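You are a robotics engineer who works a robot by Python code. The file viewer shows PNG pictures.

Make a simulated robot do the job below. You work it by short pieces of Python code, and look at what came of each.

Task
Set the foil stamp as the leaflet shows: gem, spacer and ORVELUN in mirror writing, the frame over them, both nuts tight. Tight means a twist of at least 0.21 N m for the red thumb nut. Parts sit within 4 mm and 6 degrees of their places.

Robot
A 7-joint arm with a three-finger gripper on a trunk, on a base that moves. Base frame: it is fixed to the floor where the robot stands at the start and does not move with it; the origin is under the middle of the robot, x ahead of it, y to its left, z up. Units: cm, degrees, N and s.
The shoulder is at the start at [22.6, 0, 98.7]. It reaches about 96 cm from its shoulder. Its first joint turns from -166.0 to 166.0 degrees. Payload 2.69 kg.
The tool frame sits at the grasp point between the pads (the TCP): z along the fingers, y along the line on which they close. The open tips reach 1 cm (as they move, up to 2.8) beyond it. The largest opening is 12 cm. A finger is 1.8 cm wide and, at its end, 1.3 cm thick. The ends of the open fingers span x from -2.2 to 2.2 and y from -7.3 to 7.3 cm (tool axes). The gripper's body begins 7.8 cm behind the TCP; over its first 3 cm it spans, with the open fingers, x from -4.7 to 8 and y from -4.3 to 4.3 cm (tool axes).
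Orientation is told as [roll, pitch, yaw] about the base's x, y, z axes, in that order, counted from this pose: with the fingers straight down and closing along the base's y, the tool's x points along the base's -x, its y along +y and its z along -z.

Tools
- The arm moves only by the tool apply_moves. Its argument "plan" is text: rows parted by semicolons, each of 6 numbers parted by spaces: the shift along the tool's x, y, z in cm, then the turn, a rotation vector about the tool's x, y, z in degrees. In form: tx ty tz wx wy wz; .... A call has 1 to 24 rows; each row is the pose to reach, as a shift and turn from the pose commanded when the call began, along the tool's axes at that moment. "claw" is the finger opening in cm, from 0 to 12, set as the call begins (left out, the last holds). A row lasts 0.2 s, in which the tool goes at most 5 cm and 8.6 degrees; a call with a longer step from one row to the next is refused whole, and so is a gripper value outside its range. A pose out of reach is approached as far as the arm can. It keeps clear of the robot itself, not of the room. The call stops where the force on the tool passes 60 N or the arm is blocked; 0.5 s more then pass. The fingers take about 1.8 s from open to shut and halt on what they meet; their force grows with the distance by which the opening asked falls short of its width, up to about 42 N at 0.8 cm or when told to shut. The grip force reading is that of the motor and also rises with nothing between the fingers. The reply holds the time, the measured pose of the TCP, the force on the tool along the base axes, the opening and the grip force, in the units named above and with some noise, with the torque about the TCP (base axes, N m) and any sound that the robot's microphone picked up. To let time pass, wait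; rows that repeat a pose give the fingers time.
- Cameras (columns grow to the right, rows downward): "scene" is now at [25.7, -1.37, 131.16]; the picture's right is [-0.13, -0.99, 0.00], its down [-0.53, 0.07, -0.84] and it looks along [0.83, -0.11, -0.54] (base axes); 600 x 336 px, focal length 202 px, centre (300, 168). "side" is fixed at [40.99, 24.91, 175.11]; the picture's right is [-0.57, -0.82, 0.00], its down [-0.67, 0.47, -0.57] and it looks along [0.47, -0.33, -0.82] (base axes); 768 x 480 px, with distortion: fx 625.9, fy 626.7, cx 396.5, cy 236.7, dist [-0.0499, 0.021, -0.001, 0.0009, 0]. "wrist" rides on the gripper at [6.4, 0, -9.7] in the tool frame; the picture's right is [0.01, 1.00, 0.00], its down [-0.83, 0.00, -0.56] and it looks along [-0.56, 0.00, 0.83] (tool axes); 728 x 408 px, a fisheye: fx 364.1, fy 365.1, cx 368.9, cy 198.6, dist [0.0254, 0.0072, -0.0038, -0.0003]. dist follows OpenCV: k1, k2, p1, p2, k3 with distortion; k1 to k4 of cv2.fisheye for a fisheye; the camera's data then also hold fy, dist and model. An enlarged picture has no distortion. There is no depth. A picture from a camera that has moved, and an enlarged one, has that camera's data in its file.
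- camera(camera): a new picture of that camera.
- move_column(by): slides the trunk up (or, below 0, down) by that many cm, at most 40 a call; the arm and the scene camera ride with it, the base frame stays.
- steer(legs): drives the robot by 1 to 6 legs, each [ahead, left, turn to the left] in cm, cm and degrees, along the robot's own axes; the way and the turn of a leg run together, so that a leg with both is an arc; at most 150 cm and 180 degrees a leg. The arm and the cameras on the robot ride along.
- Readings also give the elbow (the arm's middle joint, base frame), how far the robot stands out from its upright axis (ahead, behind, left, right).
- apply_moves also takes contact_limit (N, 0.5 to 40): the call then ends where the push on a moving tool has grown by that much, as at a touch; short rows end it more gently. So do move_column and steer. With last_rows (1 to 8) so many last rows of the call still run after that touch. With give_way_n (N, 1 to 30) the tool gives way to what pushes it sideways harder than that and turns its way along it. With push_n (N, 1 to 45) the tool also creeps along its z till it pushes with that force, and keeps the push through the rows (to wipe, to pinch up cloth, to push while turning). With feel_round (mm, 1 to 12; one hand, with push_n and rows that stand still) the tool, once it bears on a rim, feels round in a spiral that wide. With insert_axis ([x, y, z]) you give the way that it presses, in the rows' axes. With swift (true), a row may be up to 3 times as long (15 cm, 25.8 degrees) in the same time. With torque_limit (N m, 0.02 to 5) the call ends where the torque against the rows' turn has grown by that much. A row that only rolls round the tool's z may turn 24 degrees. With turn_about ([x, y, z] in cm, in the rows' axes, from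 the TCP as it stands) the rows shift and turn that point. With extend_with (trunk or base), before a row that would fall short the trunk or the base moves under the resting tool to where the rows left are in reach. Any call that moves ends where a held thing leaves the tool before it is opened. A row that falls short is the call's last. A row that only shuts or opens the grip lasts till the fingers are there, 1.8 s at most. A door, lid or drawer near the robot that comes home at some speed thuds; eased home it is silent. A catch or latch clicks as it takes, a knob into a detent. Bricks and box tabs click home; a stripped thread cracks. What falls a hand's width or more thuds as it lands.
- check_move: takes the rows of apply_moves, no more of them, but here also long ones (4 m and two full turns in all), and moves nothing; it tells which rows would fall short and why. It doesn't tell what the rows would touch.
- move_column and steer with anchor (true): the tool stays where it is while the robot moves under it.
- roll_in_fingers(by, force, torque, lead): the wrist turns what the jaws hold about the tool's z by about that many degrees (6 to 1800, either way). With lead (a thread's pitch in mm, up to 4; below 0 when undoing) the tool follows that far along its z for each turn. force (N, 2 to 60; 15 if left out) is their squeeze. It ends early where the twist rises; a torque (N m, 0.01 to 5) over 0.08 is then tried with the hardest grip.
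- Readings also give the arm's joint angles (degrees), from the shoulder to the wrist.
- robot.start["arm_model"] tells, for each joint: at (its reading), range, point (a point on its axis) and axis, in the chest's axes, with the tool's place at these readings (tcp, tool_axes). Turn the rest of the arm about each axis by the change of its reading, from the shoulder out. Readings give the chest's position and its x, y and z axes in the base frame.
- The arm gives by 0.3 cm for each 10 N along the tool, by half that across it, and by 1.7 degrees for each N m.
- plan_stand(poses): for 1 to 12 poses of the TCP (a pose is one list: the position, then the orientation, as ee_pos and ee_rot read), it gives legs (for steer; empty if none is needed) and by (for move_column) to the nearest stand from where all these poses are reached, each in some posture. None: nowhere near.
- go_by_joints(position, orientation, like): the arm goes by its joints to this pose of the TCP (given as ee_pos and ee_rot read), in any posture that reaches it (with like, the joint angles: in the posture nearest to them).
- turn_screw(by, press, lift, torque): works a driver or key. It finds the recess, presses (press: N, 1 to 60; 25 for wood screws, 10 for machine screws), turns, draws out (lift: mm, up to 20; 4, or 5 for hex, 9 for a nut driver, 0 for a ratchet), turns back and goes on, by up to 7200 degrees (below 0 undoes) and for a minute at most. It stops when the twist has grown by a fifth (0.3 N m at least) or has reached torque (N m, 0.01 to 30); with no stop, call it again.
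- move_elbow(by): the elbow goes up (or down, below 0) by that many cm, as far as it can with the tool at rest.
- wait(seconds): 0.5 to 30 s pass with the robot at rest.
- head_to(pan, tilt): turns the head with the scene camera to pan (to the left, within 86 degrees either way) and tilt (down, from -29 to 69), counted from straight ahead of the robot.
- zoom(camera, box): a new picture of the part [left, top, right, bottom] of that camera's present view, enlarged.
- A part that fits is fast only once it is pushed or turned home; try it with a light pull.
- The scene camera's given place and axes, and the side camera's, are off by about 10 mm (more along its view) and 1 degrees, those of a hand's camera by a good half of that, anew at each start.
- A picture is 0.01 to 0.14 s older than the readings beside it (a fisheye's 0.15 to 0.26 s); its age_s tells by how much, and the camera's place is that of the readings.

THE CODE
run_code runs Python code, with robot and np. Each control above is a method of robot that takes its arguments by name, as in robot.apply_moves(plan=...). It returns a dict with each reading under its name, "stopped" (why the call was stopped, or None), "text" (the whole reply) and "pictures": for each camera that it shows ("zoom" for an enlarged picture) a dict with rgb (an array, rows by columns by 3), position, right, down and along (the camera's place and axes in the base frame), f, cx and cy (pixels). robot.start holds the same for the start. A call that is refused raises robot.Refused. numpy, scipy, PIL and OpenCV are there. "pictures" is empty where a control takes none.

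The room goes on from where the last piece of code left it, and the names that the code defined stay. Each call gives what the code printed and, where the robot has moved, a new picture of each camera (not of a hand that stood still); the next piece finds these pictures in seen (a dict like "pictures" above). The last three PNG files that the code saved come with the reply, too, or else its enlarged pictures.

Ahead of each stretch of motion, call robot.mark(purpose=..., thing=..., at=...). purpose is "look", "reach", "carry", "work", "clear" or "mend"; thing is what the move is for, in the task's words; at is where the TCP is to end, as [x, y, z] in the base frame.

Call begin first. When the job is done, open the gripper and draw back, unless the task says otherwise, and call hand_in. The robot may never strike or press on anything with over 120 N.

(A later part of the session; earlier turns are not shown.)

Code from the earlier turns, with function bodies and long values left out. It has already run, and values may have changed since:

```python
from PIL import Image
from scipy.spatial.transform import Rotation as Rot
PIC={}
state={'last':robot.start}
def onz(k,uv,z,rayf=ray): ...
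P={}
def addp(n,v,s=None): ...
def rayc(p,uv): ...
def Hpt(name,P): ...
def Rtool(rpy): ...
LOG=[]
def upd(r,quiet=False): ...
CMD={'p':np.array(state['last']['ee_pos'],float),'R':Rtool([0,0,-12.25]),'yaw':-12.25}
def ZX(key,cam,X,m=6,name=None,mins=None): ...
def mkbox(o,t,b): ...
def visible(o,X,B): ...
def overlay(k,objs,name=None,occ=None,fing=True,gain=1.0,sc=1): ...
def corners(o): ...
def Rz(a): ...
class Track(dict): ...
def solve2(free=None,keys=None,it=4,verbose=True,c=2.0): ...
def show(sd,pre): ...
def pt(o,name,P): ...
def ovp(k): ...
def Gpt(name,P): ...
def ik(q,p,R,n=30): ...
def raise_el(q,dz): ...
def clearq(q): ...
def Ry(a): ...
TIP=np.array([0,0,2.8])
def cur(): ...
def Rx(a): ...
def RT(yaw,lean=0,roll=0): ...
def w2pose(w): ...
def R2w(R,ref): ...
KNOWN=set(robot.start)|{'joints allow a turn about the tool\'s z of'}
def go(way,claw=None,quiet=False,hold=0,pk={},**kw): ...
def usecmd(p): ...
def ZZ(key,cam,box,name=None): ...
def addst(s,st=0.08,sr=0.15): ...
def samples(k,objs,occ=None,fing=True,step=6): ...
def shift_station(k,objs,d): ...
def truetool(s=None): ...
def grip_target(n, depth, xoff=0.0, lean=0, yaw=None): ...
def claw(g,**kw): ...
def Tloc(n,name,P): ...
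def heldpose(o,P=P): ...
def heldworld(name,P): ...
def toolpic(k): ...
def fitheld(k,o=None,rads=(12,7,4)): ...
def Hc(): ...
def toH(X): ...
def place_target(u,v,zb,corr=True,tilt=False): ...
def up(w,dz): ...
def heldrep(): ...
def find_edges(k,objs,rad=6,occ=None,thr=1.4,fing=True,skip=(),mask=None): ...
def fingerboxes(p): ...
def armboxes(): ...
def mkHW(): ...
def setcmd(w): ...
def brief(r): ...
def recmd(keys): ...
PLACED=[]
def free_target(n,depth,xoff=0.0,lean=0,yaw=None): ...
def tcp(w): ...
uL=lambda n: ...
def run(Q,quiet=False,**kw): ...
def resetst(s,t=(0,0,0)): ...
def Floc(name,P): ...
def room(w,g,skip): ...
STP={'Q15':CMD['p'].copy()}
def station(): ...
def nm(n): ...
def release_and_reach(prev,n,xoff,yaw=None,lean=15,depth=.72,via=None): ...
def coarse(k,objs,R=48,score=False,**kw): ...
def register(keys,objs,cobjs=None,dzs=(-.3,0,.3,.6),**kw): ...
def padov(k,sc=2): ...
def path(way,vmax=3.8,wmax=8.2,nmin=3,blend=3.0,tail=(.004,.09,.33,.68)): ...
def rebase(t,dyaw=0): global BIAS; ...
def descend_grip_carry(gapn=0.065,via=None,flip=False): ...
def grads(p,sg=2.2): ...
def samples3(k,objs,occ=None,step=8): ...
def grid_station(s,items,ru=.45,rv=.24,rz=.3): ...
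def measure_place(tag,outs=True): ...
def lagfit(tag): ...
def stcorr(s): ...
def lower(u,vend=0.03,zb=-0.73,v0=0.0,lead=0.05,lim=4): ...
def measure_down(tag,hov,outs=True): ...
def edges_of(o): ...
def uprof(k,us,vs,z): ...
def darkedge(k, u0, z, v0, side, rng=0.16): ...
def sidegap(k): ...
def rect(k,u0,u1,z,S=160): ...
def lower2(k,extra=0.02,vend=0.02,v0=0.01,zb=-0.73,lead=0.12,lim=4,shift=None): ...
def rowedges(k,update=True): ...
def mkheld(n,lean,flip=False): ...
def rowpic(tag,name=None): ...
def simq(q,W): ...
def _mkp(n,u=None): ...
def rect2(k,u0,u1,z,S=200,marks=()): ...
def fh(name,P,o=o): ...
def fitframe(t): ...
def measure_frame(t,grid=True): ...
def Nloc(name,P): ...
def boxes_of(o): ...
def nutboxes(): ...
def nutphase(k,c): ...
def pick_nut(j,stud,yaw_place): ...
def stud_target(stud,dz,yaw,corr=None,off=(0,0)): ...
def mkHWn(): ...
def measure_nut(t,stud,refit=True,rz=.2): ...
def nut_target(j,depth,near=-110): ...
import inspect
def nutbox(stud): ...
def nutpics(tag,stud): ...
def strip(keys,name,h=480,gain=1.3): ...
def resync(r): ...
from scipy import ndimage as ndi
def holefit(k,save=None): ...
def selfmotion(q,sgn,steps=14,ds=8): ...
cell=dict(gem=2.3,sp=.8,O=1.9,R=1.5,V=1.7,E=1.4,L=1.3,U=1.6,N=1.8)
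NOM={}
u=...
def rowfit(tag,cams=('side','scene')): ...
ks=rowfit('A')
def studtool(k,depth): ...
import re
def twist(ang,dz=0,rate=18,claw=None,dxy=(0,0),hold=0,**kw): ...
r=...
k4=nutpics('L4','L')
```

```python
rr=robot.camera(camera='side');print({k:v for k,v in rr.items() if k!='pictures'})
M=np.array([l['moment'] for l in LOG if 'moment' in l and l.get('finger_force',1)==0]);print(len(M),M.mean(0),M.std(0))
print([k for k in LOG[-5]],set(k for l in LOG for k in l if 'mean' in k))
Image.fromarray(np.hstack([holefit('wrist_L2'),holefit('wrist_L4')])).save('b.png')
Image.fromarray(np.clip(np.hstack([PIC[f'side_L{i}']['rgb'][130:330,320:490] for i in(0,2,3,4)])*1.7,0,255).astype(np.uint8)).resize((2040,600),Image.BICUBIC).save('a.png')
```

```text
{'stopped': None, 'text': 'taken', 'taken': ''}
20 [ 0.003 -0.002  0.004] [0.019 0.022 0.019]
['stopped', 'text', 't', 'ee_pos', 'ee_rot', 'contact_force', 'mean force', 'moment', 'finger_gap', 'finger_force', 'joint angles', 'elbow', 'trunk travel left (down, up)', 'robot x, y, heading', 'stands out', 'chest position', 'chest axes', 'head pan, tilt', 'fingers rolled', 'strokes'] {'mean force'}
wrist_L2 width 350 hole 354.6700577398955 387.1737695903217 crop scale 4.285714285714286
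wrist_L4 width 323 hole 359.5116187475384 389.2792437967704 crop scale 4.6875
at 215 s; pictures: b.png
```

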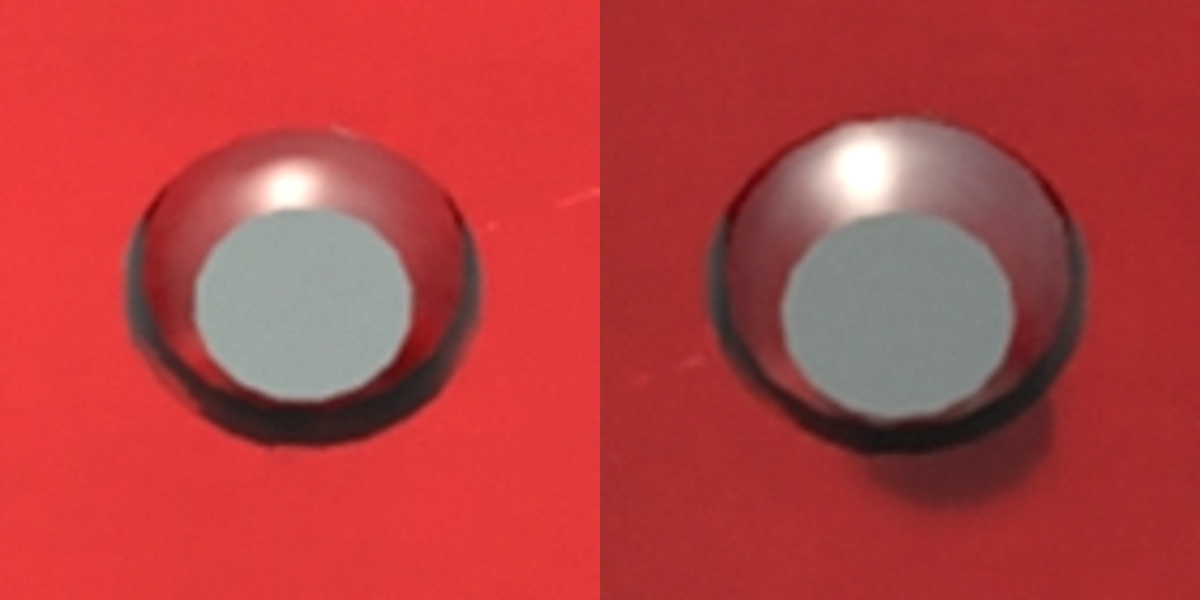

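```python
B0=np.zeros(3)
def sync_measured(r):
    R=Rtool(r['ee_rot']);p=np.array(r['ee_pos']);setcmd(np.r_[p+R@TIP,R2w(R,CMD['yaw'])])
sync_measured(state['last']);print(cur())
robot.mark(purpose='work',thing='red thumb nut',at=[92.7,13.1,86.8])
r=twist(10,.003,rate=2.5,claw=1.9,torque_limit=.5)
k5=nutpics('L5','L');strip([k4[0],k4[2]],'a.png',h=600);strip([k5[0],k5[2]],'b.png',h=600)
```

```text
[  92.695   13.117   84.04  -126.204    0.8      0.3  ]
t 216.2 ee [92.73, 13.14, 86.84] [-0.4, -0.8, -135.8] F [-2.3, -1.6, 0.4] M [0.01, 0.04, 0.11] gap 2.61 gf 31.1 el 111.29 {}
at 216 s; pictures: scene, wrist, side, a.png, b.png
```

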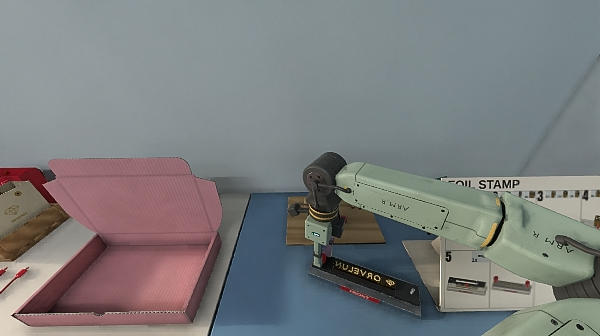

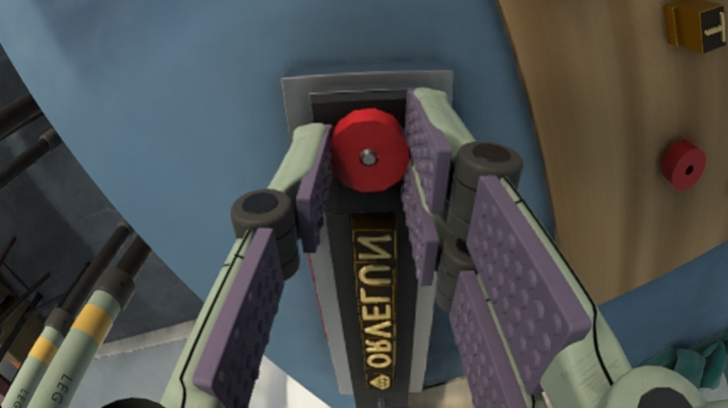

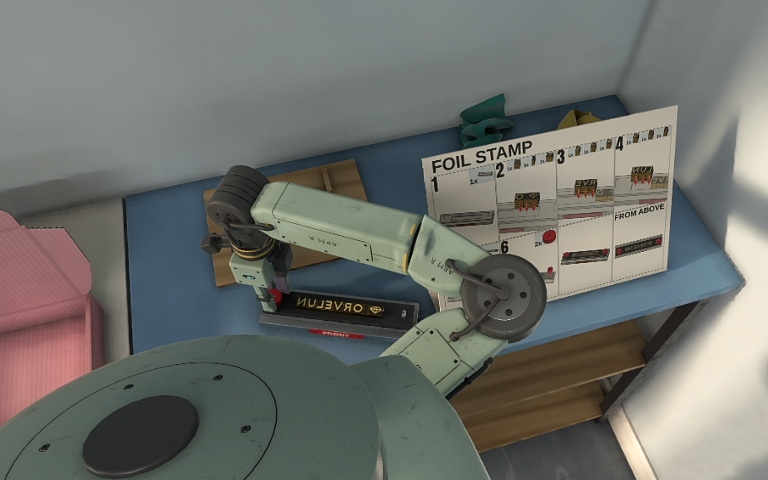

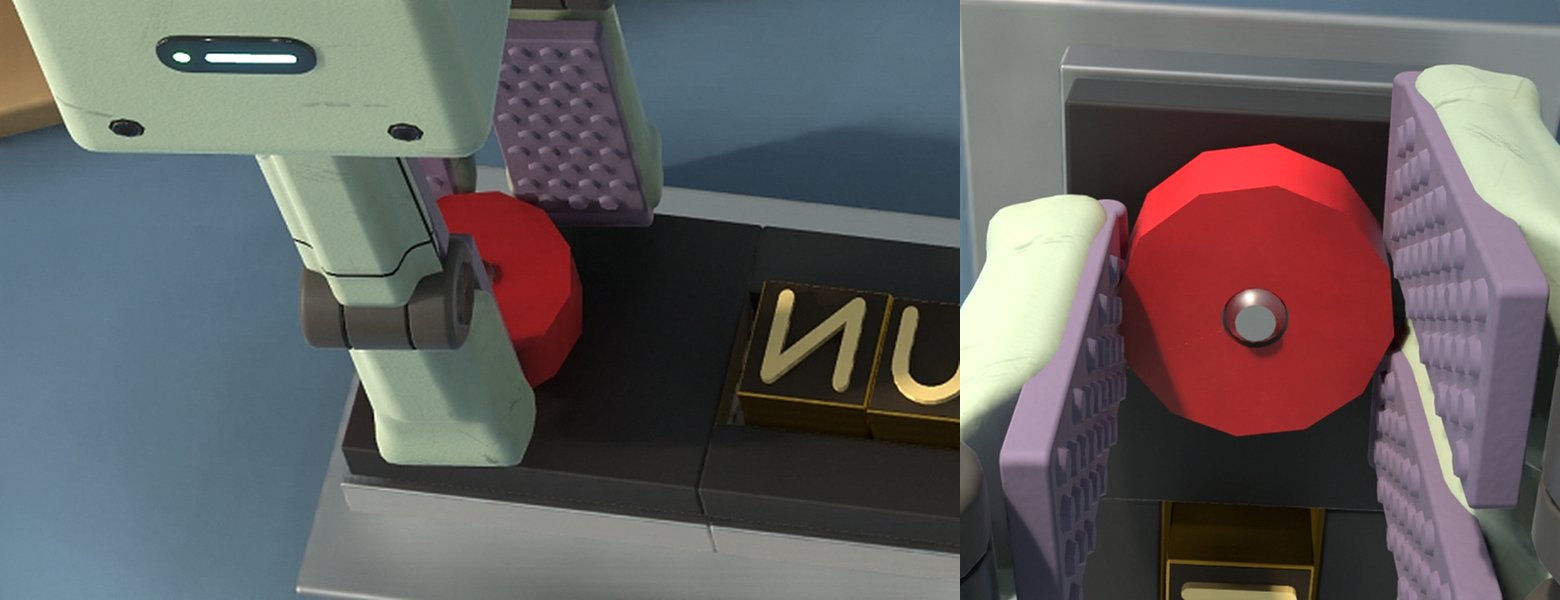

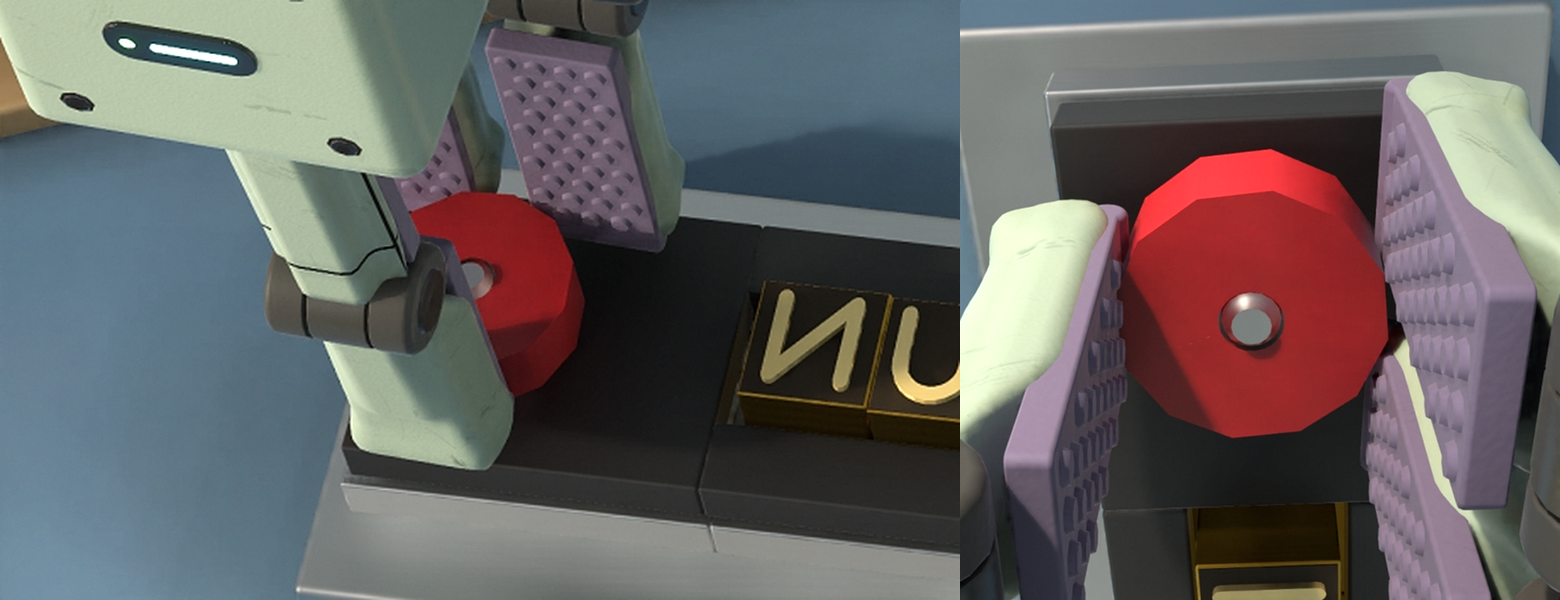

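```python
print(robot.check_move(plan='0 0 0 0 0 26')['text'])
robot.mark(purpose='work',thing='red thumb nut',at=[92.7,13.1,86.8])
r=twist(26,.007,rate=4,torque_limit=.35)
k6=nutpics('L6','L');strip([k6[0],k6[2]],'a.png',h=600)
```

```text
every row is in reach
STOPPED stopped in row 7: the torque grew by the amount asked; the commanded pose is now the measured one after 21.8
t 218.9 ee [92.74, 13.13, 86.84] [-0.2, -0.8, -157.6] F [0.1, 0.1, 0.9] M [0.09, -0.05, -0.29] gap 2.61 gf 31.8 el 110.64 {}
at 219 s; pictures: scene, wrist, side, a.png
```

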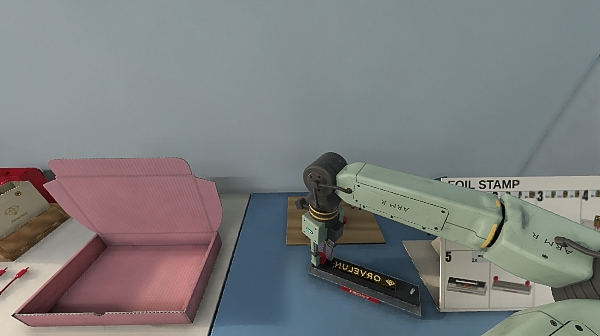

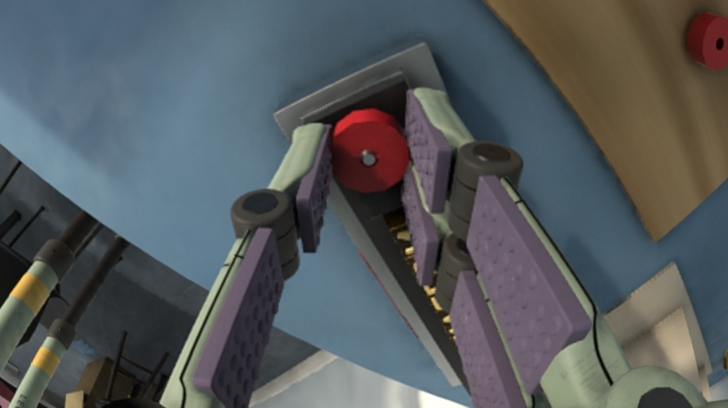

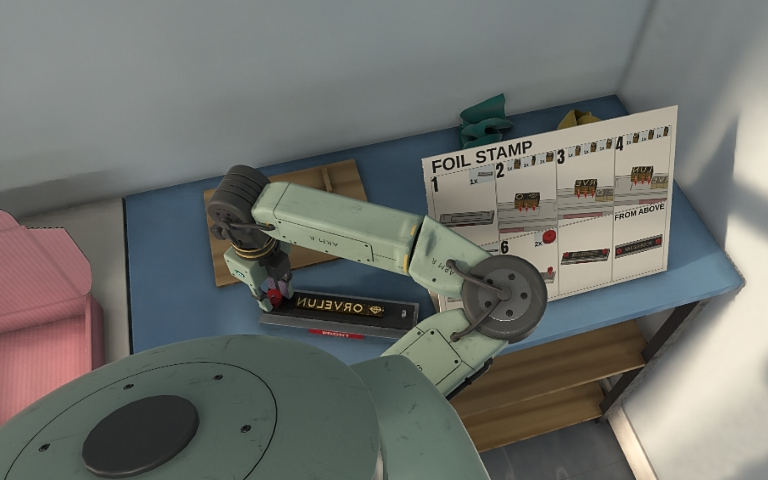

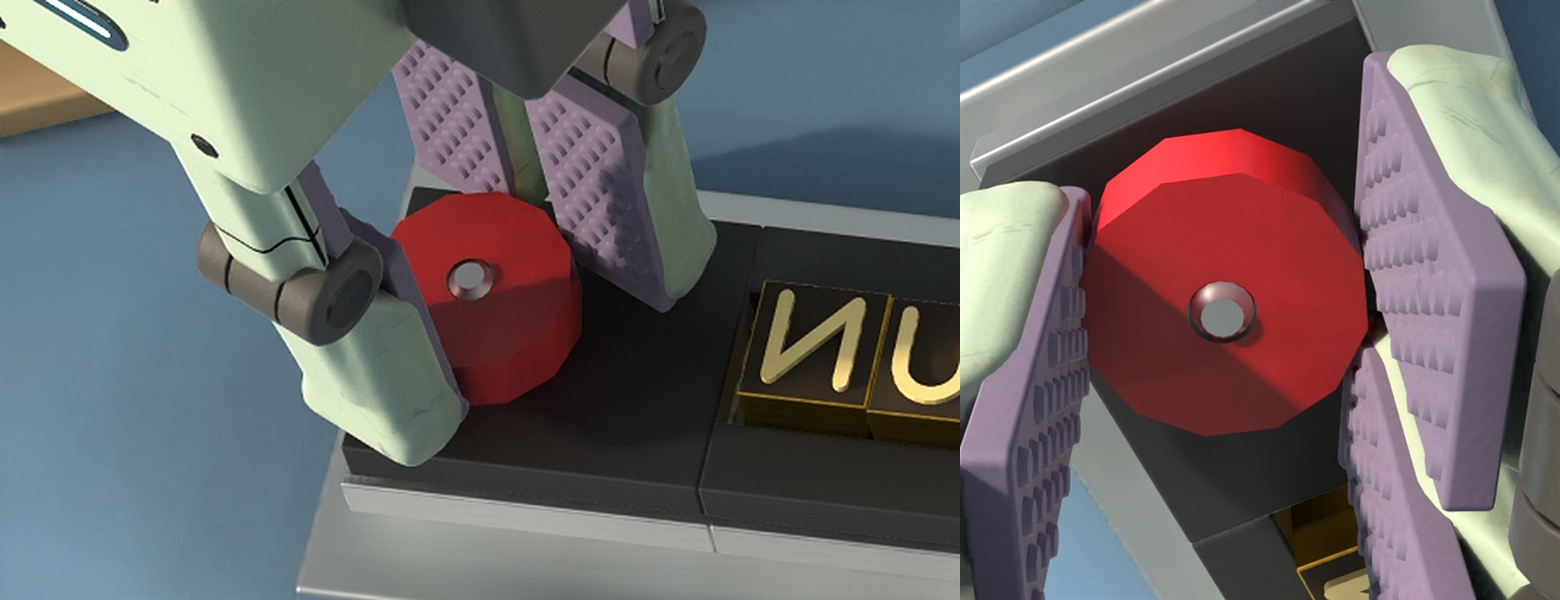

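```python
print(state['last']['text']);sync_measured(state['last'])
robot.mark(purpose='work',thing='red thumb nut',at=[92.7,13.1,86.8])
r=twist(3,0,rate=1.5);print(r['text'])
```

```text
t: 218.9
ee_pos: [92.74, 13.13, 86.84]
ee_rot: [-0.2, -0.8, -157.6]
contact_force: [0.1, 0.1, 0.9]
moment: [0.09, -0.05, -0.29]
finger_gap: 2.61
finger_force: 31.8
joint angles: [84.9, 107.6, -77.5, 131.7, -68.3, 88.0, 13.5]
elbow: [62.05, -5.08, 110.64]
joints allow a turn about the tool's z of: [30.0, -190.0]
trunk travel left (down, up): [-56.8, 4.5]
robot x, y, heading: [40.41, 33.96, -12.4]
stands out: [63.2, 30.6, 30.6, 41.2]
chest position: [53.16, 31.31, 99.12]
chest axes: [[0.9768, -0.214, 0.0], [0.214, 0.9768, 0.0], [0.0, 0.0, 1.0]]
head pan, tilt: [-7.7, 32.6]
stopped in row 7: the torque grew by the amount asked; the commanded pose is now the measured one
t 219.5 ee [92.75, 13.14, 86.84] [-0.2, -0.8, -159.1] F [-0.1, -0.4, 0.9] M [-0.05, -0.03, 0.48] gap 2.61 gf 31.8 el 110.71 {}
t: 219.5
ee_pos: [92.75, 13.14, 86.84]
ee_rot: [-0.2, -0.8, -159.1]
contact_force: [-0.1, -0.4, 0.9]
moment: [-0.05, -0.03, 0.48]
finger_gap: 2.61
finger_force: 31.8
joint angles: [85.0, 107.8, -77.6, 131.7, -68.2, 87.7, 14.9]
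elbow: [62.01, -5.02, 110.71]
joints allow a turn about the tool's z of: [30.0, -190.0]
trunk travel left (down, up): [-56.8, 4.5]
robot x, y, heading: [40.41, 33.96, -12.4]
stands out: [63.3, 30.6, 30.6, 41.2]
chest position: [53.16, 31.31, 99.12]
chest axes: [[0.9768, -0.214, 0.0], [0.214, 0.9768, 0.0], [0.0, 0.0, 1.0]]
head pan, tilt: [-7.7, 32.6]
at 220 s; pictures: scene, wrist, side
```

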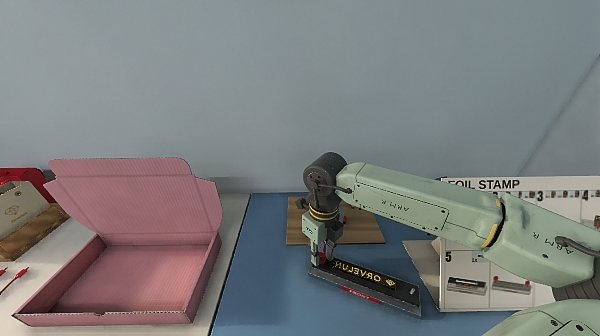

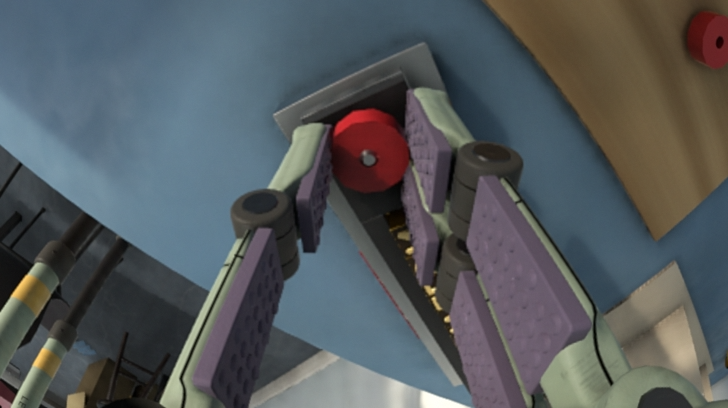

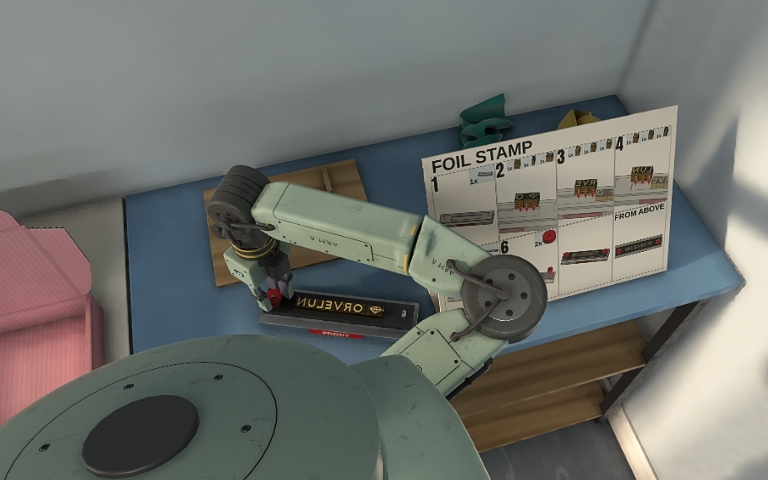

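```python
print(cur());q=state['last']['joint angles']
w2=nut_target(2,.62,-90);print(w2)
for w in(up(cur(),3.5),up(w2,5.5),up(w2,2.6),w2,up(w2,6.8)):
    q=ik(q,*w2pose(w));print(q.round(0),clearq(q))
for y in(-15,-60,-120,-185):
    q=ik(q,Hpt('ut_R',P)+[0,0,2.5],RT(y));print(y,q.round(0),clearq(q))
print([clearq(l['joint angles'])['fore'] for l in LOG if 'joint angles' in l and clearq(l['joint angles'])['fore']<12])
print(stcorr('Q66'),stcorr(state['lastst']),state['lastst'])
for l in LOG:
    if 'cmd' in l and l['t']>120: print(l['t'],(np.array(l['ee_pos'])-l['cmd'][0]).round(2),Rot.from_matrix(Rtool(l['ee_rot'])@l['cmd'][1].T).as_rotvec(degrees=True).round(2))
for s in [k[:-3] for k in P if re.fullmatch(r'Q\d+_t0',k)][-16:]:
    l=LOG[int(s[1:])-state['n']-1];print(s,l['t'],l['ee_pos'],l['ee_rot'],(STP[s]+stcorr(s)[0]-l['ee_pos']).round(2),stcorr(s)[1].round(2))
```

```text
[  92.7     13.124   84.04  -160.603    0.809    0.158]
[104.362  -0.552  81.403 -89.819   0.      0.   ]
[ 86. 110. -73. 129. -64.  91.  15.] {'el': array([ 61.5,  -4.5, 112.4]), 'upper': 27.3, 'fore': 20.4, 'hand': 25.9}
[ 73. 100. -78.  97. -79. 101. -76.] {'el': array([ 69.3,  -5.8, 105.9]), 'upper': 17.3, 'fore': 8.8, 'hand': 20.1}
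[ 73.  98. -80.  99. -81.  99. -76.] {'el': array([ 69.1,  -6.1, 104.5]), 'upper': 16.6, 'fore': 7.9, 'hand': 20.1}
[ 74.  96. -82. 100. -83.  97. -75.] {'el': array([ 68.9,  -6.3, 103.2]), 'upper': 16.0, 'fore': 7.1, 'hand': 20.1}
[ 73. 101. -77.  96. -78. 102. -76.] {'el': array([ 69.4,  -5.6, 106.6]), 'upper': 17.6, 'fore': 9.3, 'hand': 20.1}
-15 [ 113.   85.  -67.  129.  -79.  111. -161.] {'el': array([44.6, -1.9, 97.3]), 'upper': 32.9, 'fore': 14.7, 'hand': 5.9}
-60 [ 115.   89.  -69.  129.  -78.  107. -117.] {'el': array([43.8, -1.5, 99.5]), 'upper': 34.3, 'fore': 14.7, 'hand': 5.9}
-120 [117.  94. -72. 129. -75. 101. -58.] {'el': array([ 42.9,  -0.7, 102.9]), 'upper': 36.1, 'fore': 14.7, 'hand': 5.9}
-185 [119. 102. -75. 129. -72.  94.   5.] {'el': array([ 42.3,   0.6, 107.4]), 'upper': 37.9, 'fore': 14.7, 'hand': 5.9}
[9.9, 8.3, 8.3, 7.2, 6.1, 6.1, 7.2, 8.5, 7.5, 7.5, 11.8, 11.8, 11.9, 9.9, 9.0, 9.0, 8.8, 8.4, 8.4, 9.0, 10.8, 9.9, 9.9]
(array([-0.075, -0.157,  0.013]), array([ 0.029,  0.252, -0.077])) (array([-0.13 , -0.129,  0.098]), array([0.415, 0.013, 0.222])) Q82
123.8 [ 0.01 -0.05  0.07] [ 0.06  0.22 -0.04]
126.2 [0.04 0.03 0.18] [-0.1  -0.04 -0.01]
126.8 [0.05 0.03 0.18] [-0.03  0.04 -0.01]
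127.7 [-0.08  0.05  0.07] [-0.1  -0.04 -0.09]
129.6 [0.13 0.08 0.27] [ 0.1  -0.03 -0.  ]
131.4 [-0.07 -0.04  0.09] [ 0.17 -0.13  0.06]
132.2 [-0.07 -0.04  0.08] [ 0.17 -0.13  0.06]
134.8 [ 0.04 -0.04  0.1 ] [0.24 0.21 0.2 ]
137.4 [-0.11 -0.08  0.07] [ 0.36 -0.19  0.2 ]
138.4 [-0.11 -0.08  0.07] [ 0.32 -0.06  0.1 ]
Q64 118.3 [114.0, -0.14, 84.4] [0.0, 0.2, -109.3] [-0.08 -0.01 -0.12] [ 0.04  0.03 -0.12]
Q65 120.0 [113.89, -0.17, 87.85] [0.0, 0.1, -109.3] [ 0.03  0.02 -0.07] [ 0.04  0.03 -0.12]
Q66 123.8 [85.43, 5.19, 88.19] [-0.2, -0.1, -132.0] [-0.09 -0.11 -0.05] [ 0.03  0.25 -0.08]
Q67 126.2 [85.45, 5.21, 85.44] [0.3, 0.1, -131.9] [-0.07 -0.21 -0.11] [-0.04  0.14 -0.11]
Q70 129.6 [98.52, 1.33, 87.04] [0.0, 0.1, -105.3] [-0.17 -0.19 -0.16] [ 0.2  -0.02  0.08]
Q71 131.4 [98.37, 1.34, 83.82] [0.1, 0.1, -106.2] [ 0.03 -0.08  0.03] [ 0.2  -0.02  0.08]
Q72 132.2 [98.37, 1.34, 83.81] [0.1, 0.1, -106.2] [ 0.03 -0.08  0.04] [ 0.2  -0.02  0.08]
Q73 134.8 [92.7, 13.25, 88.63] [-0.3, 0.1, -119.8] [-0.14 -0.07  0.12] [0.2  0.13 0.24]
Q74 137.4 [92.57, 13.13, 86.78] [0.2, 0.3, -119.8] [ 0.01 -0.07  0.06] [0.32 0.04 0.24]
Q75 138.4 [92.57, 13.13, 86.78] [0.1, 0.2, -119.9] [-0.02 -0.05  0.03] [0.42 0.01 0.22]
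Q76 161.6 [92.6, 13.19, 86.73] [-0.3, -0.7, -120.0] [-0.02 -0.05  0.03] [0.42 0.01 0.22]
Q77 206.6 [92.61, 13.18, 86.86] [-0.6, -0.7, -118.9] [-0.02 -0.05  0.03] [0.42 0.01 0.22]
Q79 211.5 [92.58, 13.19, 86.85] [0.0, 1.0, 15.5] [ 0.01 -0.06  0.02] [0.42 0.01 0.22]
Q80 214.6 [92.73, 13.14, 86.84] [-0.3, -0.8, -126.2] [-0.14 -0.01 -0.01] [0.42 0.01 0.22]
Q81 216.2 [92.73, 13.14, 86.84] [-0.4, -0.8, -135.8] [-0.13 -0.13  0.1 ] [0.42 0.01 0.22]
Q82 218.9 [92.74, 13.13, 86.84] [-0.2, -0.8, -157.6] [-0.14 -0.12  0.09] [0.42 0.01 0.22]
at 220 s; pictures: none, as the robot has not moved
```

```python
s=station()
for i,v in enumerate((-.07,-.1,.03)): addp(f'{s}_t{i}',v,.1)
for i,v in enumerate((.05,.05,0)): addp(f'{s}_r{i}',v,.15)
w2=nut_target(2,.62,-120);wh=up(w2,2.6);wh[:3]-=[-.06,-.09,0]
robot.mark(purpose='clear',thing='red thumb nut',at=tcp(up(cur(),2.2)))
Q=path([up(cur(),2.2)],vmax=2,nmin=2,tail=(1,))
r=run(np.r_[[cur()],Q],claw=3.7)
if not r['stopped']:
    state['held']=None
    robot.mark(purpose='reach',thing='red thumb nut',at=tcp(w2))
    r=go([up(wh,3.2),wh],pk=dict(vmax=3.2,blend=2.2))
    k='wN2';ZX(k,'wrist',corners('NUT#2'),18);s=register([k],['NUT#2'],dzs=(-.15,0,.15));print(stcorr(s))
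    Image.fromarray(overlay(k,['NUT#2'],gain=1.3)).save('a.png')
```

```text
t 221.1 ee [92.63, 13.33, 88.93] [-0.2, -0.6, -160.3] err [-0.24  0.12 -0.08] F [0.2, 0.1, 0.6] M [-0.02, -0.01, 0.01] gap 3.72 gf 0.1
  q [85.4, 109.2, -74.6, 130.4, -65.3, 89.3, 15.3] el [61.55, -4.63, 111.7] {'upper': 26.8, 'fore': 21.0, 'hand': 26.1} {}
t 223.6 ee [104.46, -0.29, 86.74] [0.0, 0.2, -119.4] err [-0.09  0.09 -0.03] F [0.1, -0.3, 0.5] M [0.01, 0.02, 0.02] gap 3.72 gf 0.1
  q [73.3, 100.5, -82.6, 98.7, -78.3, 95.5, -46.3] el [69.29, -5.68, 106.15] {'upper': 17.6, 'fore': 10.0, 'hand': 20.4} {}
(array([-0.009,  0.043, -0.19 ]), array([ 0.059, -0.012, -0.169]))
at 224 s; pictures: scene, wrist, side, a.png
```

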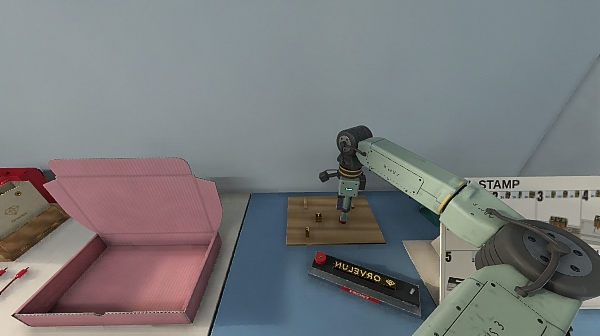

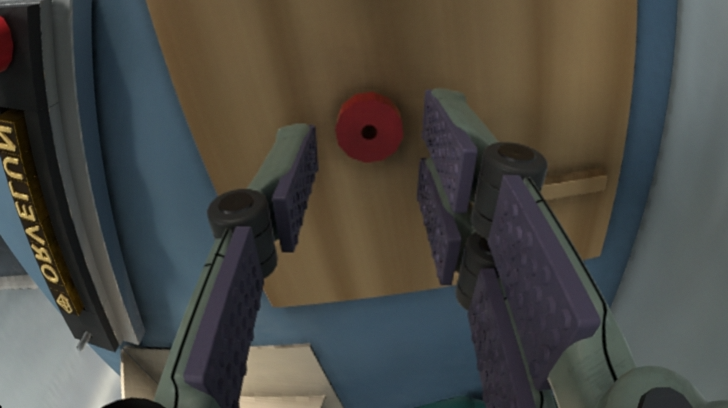

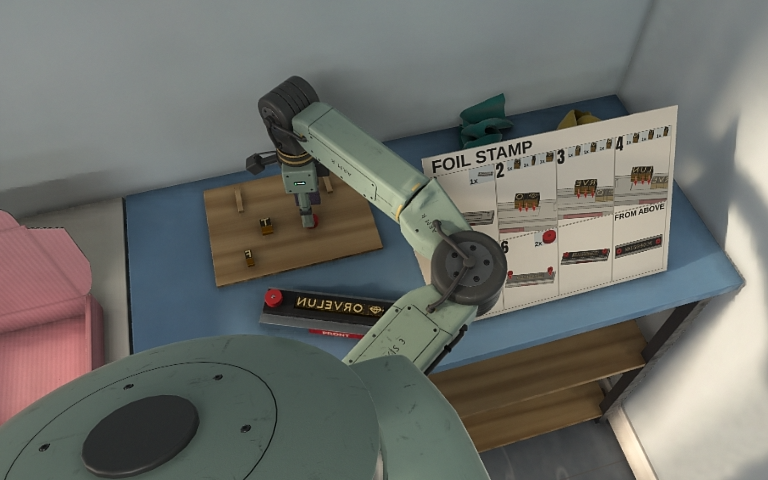

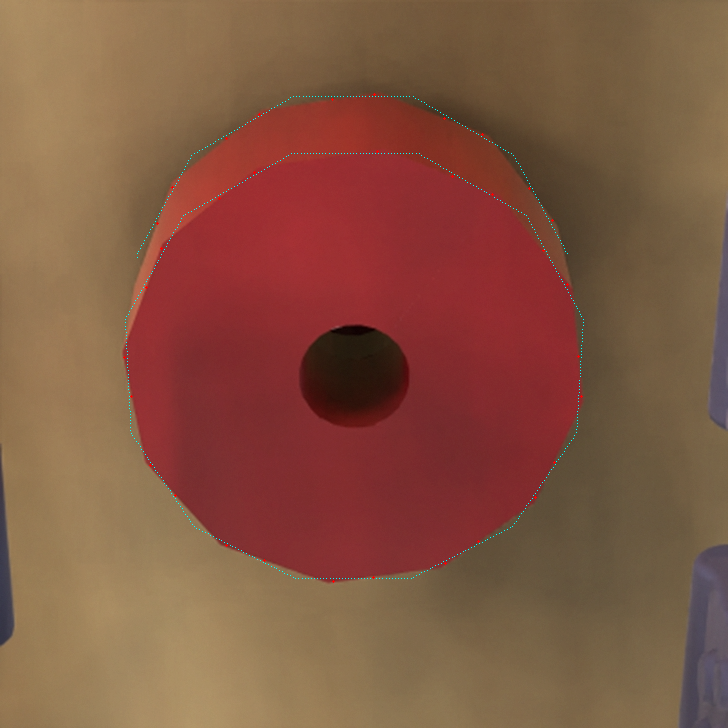

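```python
k='wN2';s=PIC[k]['st']
C=np.array([P['NUT#2_x'],P['NUT#2_y']]);ang=[]
for uv in[(123,353),(147,463),(222,546),(330,582),(441,567),(162,243)]:
    X=onz(k,uv,P['M_z'],rayc);d=X[:2]-C;ang.append((np.degrees(np.arctan2(d[1],d[0]))-15)%30);print(np.hypot(*d).round(3),round(ang[-1],1))
print(P['NUT#2_a']);a=np.median(ang);addp('NUT#2_a',a,3)
addp(s+'_t2',0,.2)
for rad in(12,8,5,3):
    find_edges(k,['NUT#2'],rad=rad);sd=solve2(free=lambda n:n.startswith(s+'_') or n=='NUT#2_a',keys=[k],it=3,verbose=False,c=max(2,rad/2))
show(sd,[s+'_','NUT#2_a']);print(stcorr(s),nut_target(2,.62,CMD['yaw']),cur())
Image.fromarray(overlay(k,['NUT#2'],gain=1.3)).save('a.png')
```

```text
1.391 8.8
1.388 9.0
1.396 9.0
1.389 9.1
1.39 8.5
1.398 8.6
0.18052384637526206
NUT#2_a=8.805±0.714, Q85_t0=0.014±0.012, Q85_r0=0.066±0.129, Q85_t1=0.081±0.012, Q85_r1=0.020±0.134, Q85_t2=-0.088±0.017, Q85_r2=0.000±0.150
(array([ 0.014,  0.081, -0.088]), array([0.066, 0.02 , 0.   ])) [ 104.362   -0.552   81.403 -111.195    0.       0.   ] [ 104.422   -0.462   84.003 -119.819    0.       0.   ]
at 224 s; pictures: a.png
```

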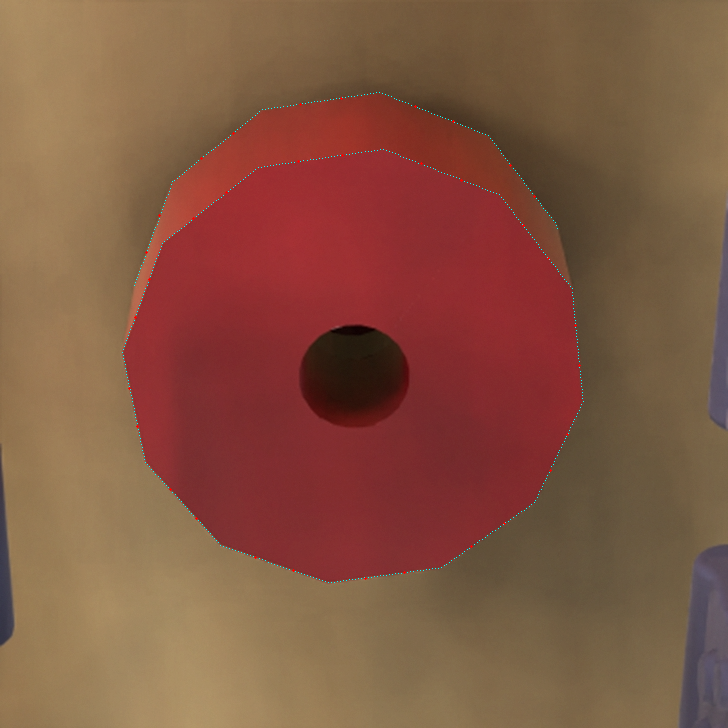

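```python
src=inspect.getsource(pick_nut).replace("nut_target(j,.62,CMD['yaw'])","nut_target(j,.8,CMD['yaw'])").replace("stcorr('Q66')[0]","np.array([-.05,.03,-.06])")
exec(src)
q=state['last']['joint angles'];wa=nut_target(2,.8,CMD['yaw']);wb=np.r_[Hpt('ut_R',P)+[0,0,3.3],-15,0,0];mn=[]
for w in[wa,up(wa,6.8)]+list(np.linspace(up(wa,6.8),wb,8)):
    q=ik(q,*w2pose(w));c=clearq(q);mn.append((c['fore'],c['upper'],c['hand']))
print(mn);assert min(m[0] for m in mn)>7
robot.mark(purpose='reach',thing='red thumb nut',at=tcp(wa))
pick_nut(2,'R',-15)
```

```text
[(7.5, 17.0, 20.1), (9.8, 18.6, 20.1), (9.8, 18.6, 20.1), (10.3, 20.9, 17.0), (10.9, 23.3, 14.3), (11.7, 25.7, 12.1), (12.6, 27.8, 10.5), (13.5, 29.7, 8.9), (14.6, 31.3, 7.4), (16.4, 32.8, 6.6)]
t 226.3 ee [104.29, -0.37, 84.08] [-0.1, 0.3, -110.6] err [-0.19  0.18 -0.  ] F [-0.3, 0.4, 0.4] M [0.0, 0.02, 0.03] gap 2.65 gf 11.8
  q [73.7, 98.1, -84.4, 100.0, -80.9, 93.9, -54.7] el [68.88, -6.22, 104.4] {'upper': 16.9, 'fore': 9.2, 'hand': 20.3} {'mean force': [-0.08, 0.0, -0.04]}
t 230.4 ee [78.18, -3.01, 88.74] [0.2, 0.3, -14.5] err [-0.15 -0.08 -0.01] F [-0.4, 0.4, -0.1] M [0.02, -0.04, -0.02] gap 2.65 gf 12.0
  q [116.7, 97.3, -71.1, 127.7, -72.2, 100.3, -164.0] el [43.05, -0.62, 104.56] {'upper': 36.6, 'fore': 15.2, 'hand': 6.2} {}
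w88_a n45 med0.48; w88_b n2 med0.37; s88_g n5 med0.27; c88_g n5 med0.20; w88_g@ n22 med0.11
NUT#h2_t0=-0.022±0.006, NUT#h2_r0=0.075±0.233, NUT#h2_t1=0.072±0.003, NUT#h2_r1=-0.068±0.168, NUT#h2_t2=1.944±0.013, NUT#h2_r2=0.327±0.859, Q88_t0=-0.046±0.010, Q88_r0=0.079±0.122, Q88_t1=-0.076±0.014, Q88_r1=0.220±0.084, Q88_t2=-0.144±0.020, Q88_r2=0.456±0.076
nut top rel. stud top [0.006 0.051 1.992]
at 230 s; pictures: scene, wrist, side, a.png, b.png
```

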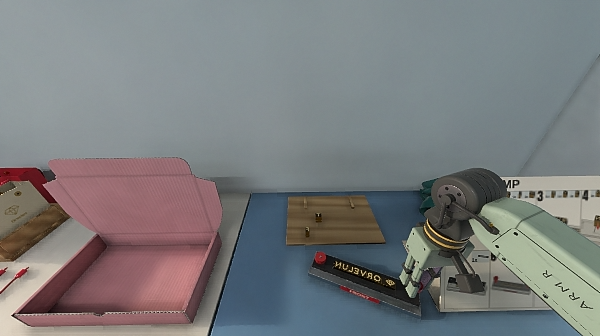

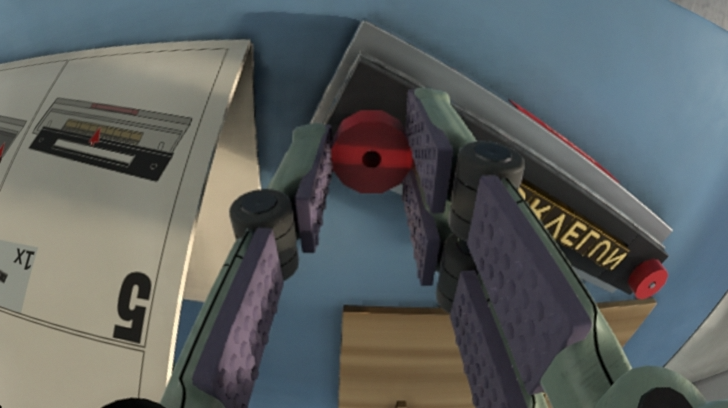

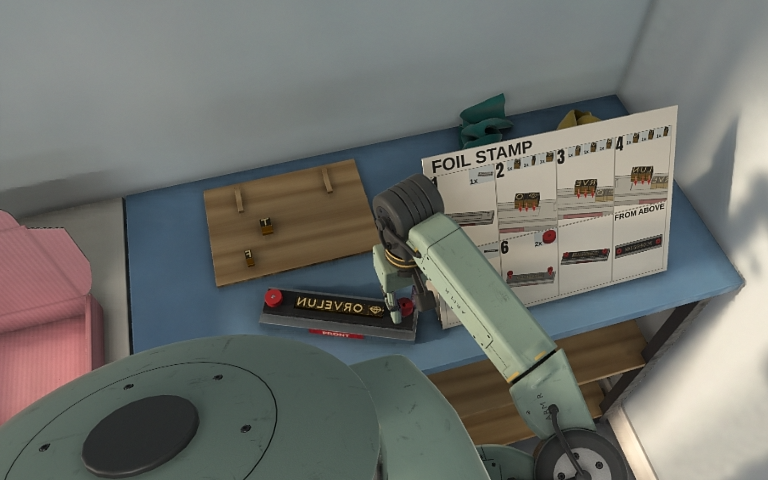

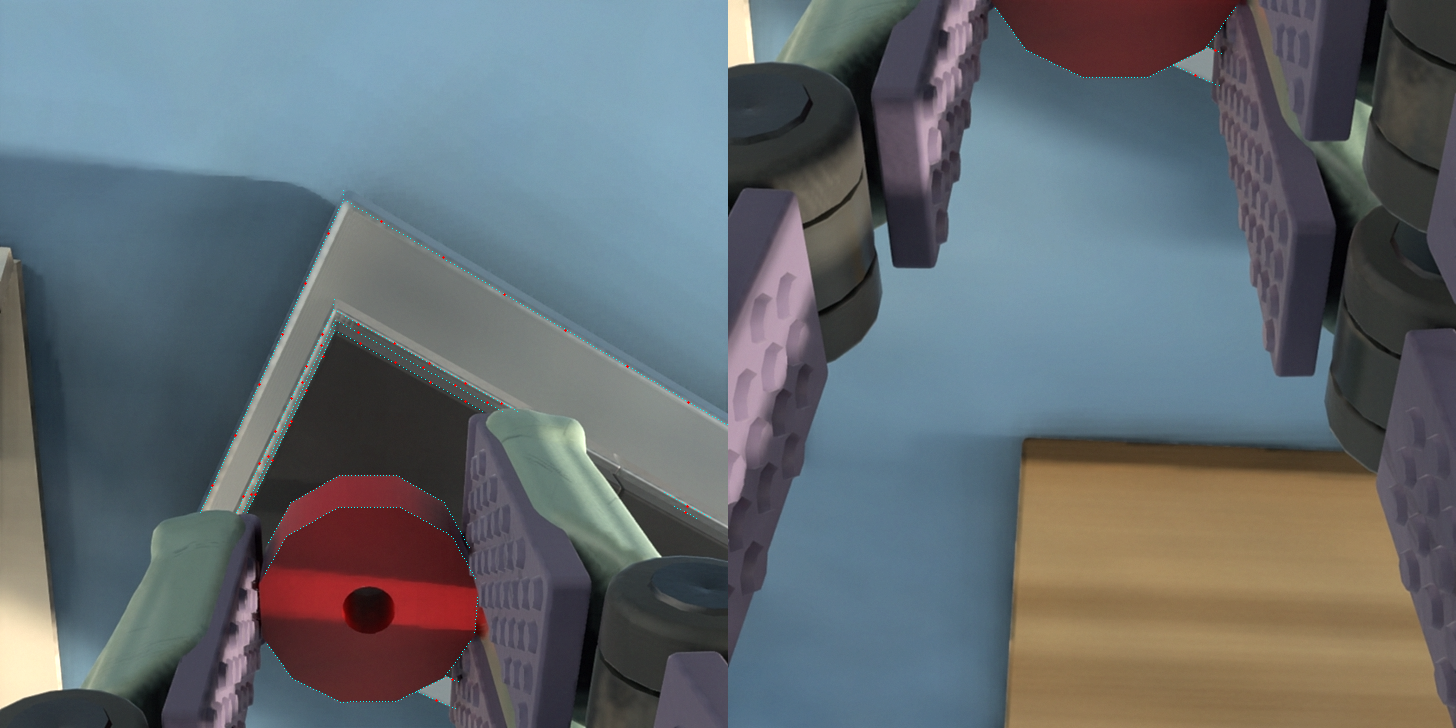

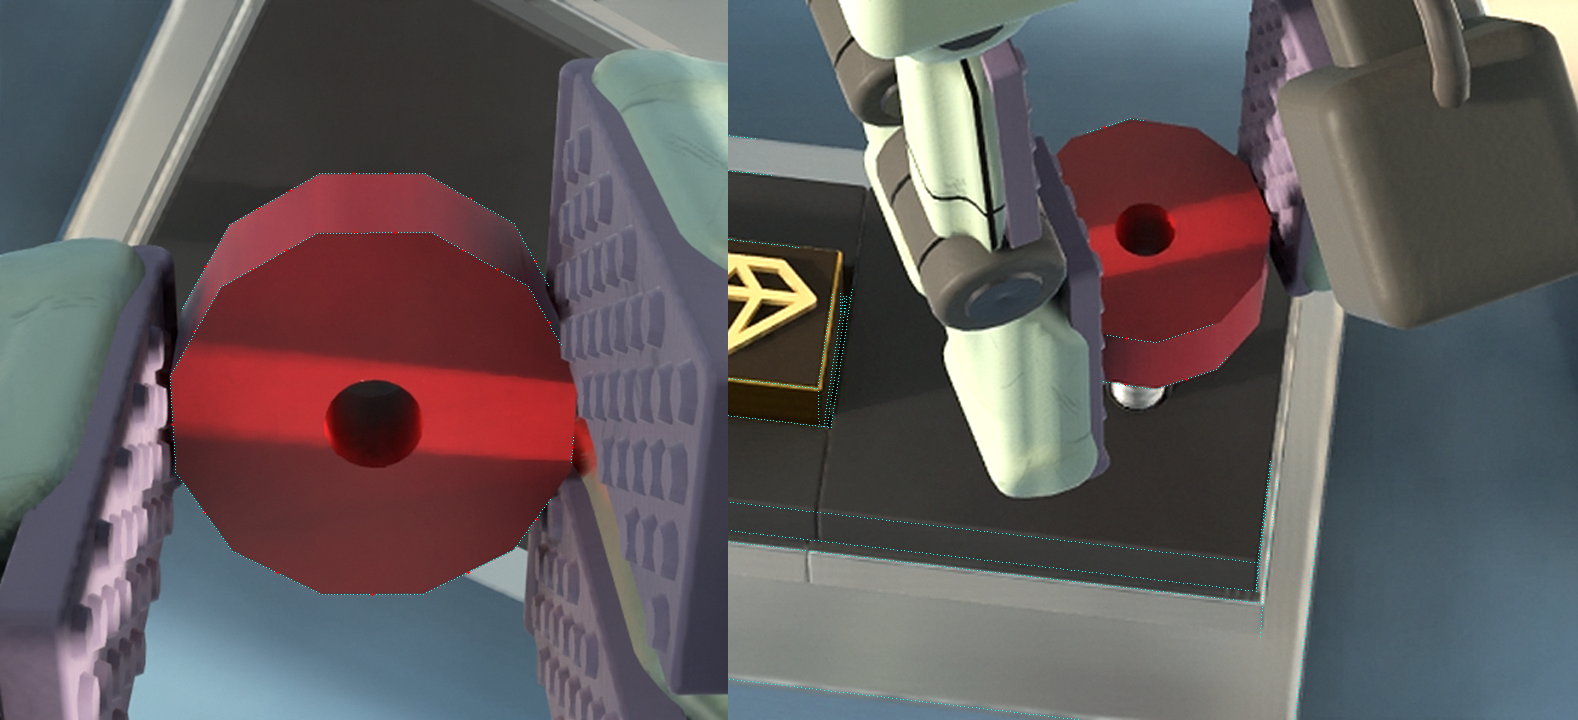

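```python
wa,wb=stud_target('R',0.3,-15),stud_target('R',-1.15,-15);print(cur(),wa,wb)
robot.mark(purpose='carry',thing='red thumb nut',at=tcp(wb))
r=go([wa,wb],pk=dict(vmax=.2,blend=.1,tail=(.3,.7)),contact_limit=3)
measure_nut(state['n'],'R',rz=.4)
```

```text
[ 78.199  -3.008  85.984 -15.     -0.      0.   ] [ 78.168  -2.97   85.762 -15.      0.233   0.019] [ 78.168  -2.97   84.312 -15.      0.233   0.019]
STOPPED: stopped in row 11: the force on the tool changed by as much as was asked; the commanded po | rows 11
t 233.3 ee [78.2, -2.91, 86.96] [0.3, -0.3, -14.6] err [-0.09 -0.02 -0.12] F [-1.0, 0.1, -0.1] M [0.02, 0.01, -0.01] gap 2.65 gf 12.2
  q [117.2, 95.9, -72.9, 129.1, -74.4, 99.1, -163.8] el [42.72, -0.59, 103.76] {'upper': 36.4, 'fore': 14.6, 'hand': 6.1} {}
w89_a n39 med0.48; w89_b n8 med0.12; s89_g n5 med0.79; c89_g n5 med0.10; w89_g@ n22 med0.15
NUT#h2_t0=-0.022±0.005, NUT#h2_r0=-0.013±0.233, NUT#h2_t1=0.073±0.003, NUT#h2_r1=0.234±0.168, NUT#h2_t2=1.959±0.013, NUT#h2_r2=0.273±0.861, Q89_t0=-0.043±0.006, Q89_r0=0.068±0.073, Q89_t1=-0.054±0.007, Q89_r1=0.153±0.064, Q89_t2=-0.097±0.014, Q89_r2=0.414±0.064
nut top rel. stud top [-0.019 -0.012  0.352]
at 233 s; pictures: scene, wrist, side, a.png, b.png
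```

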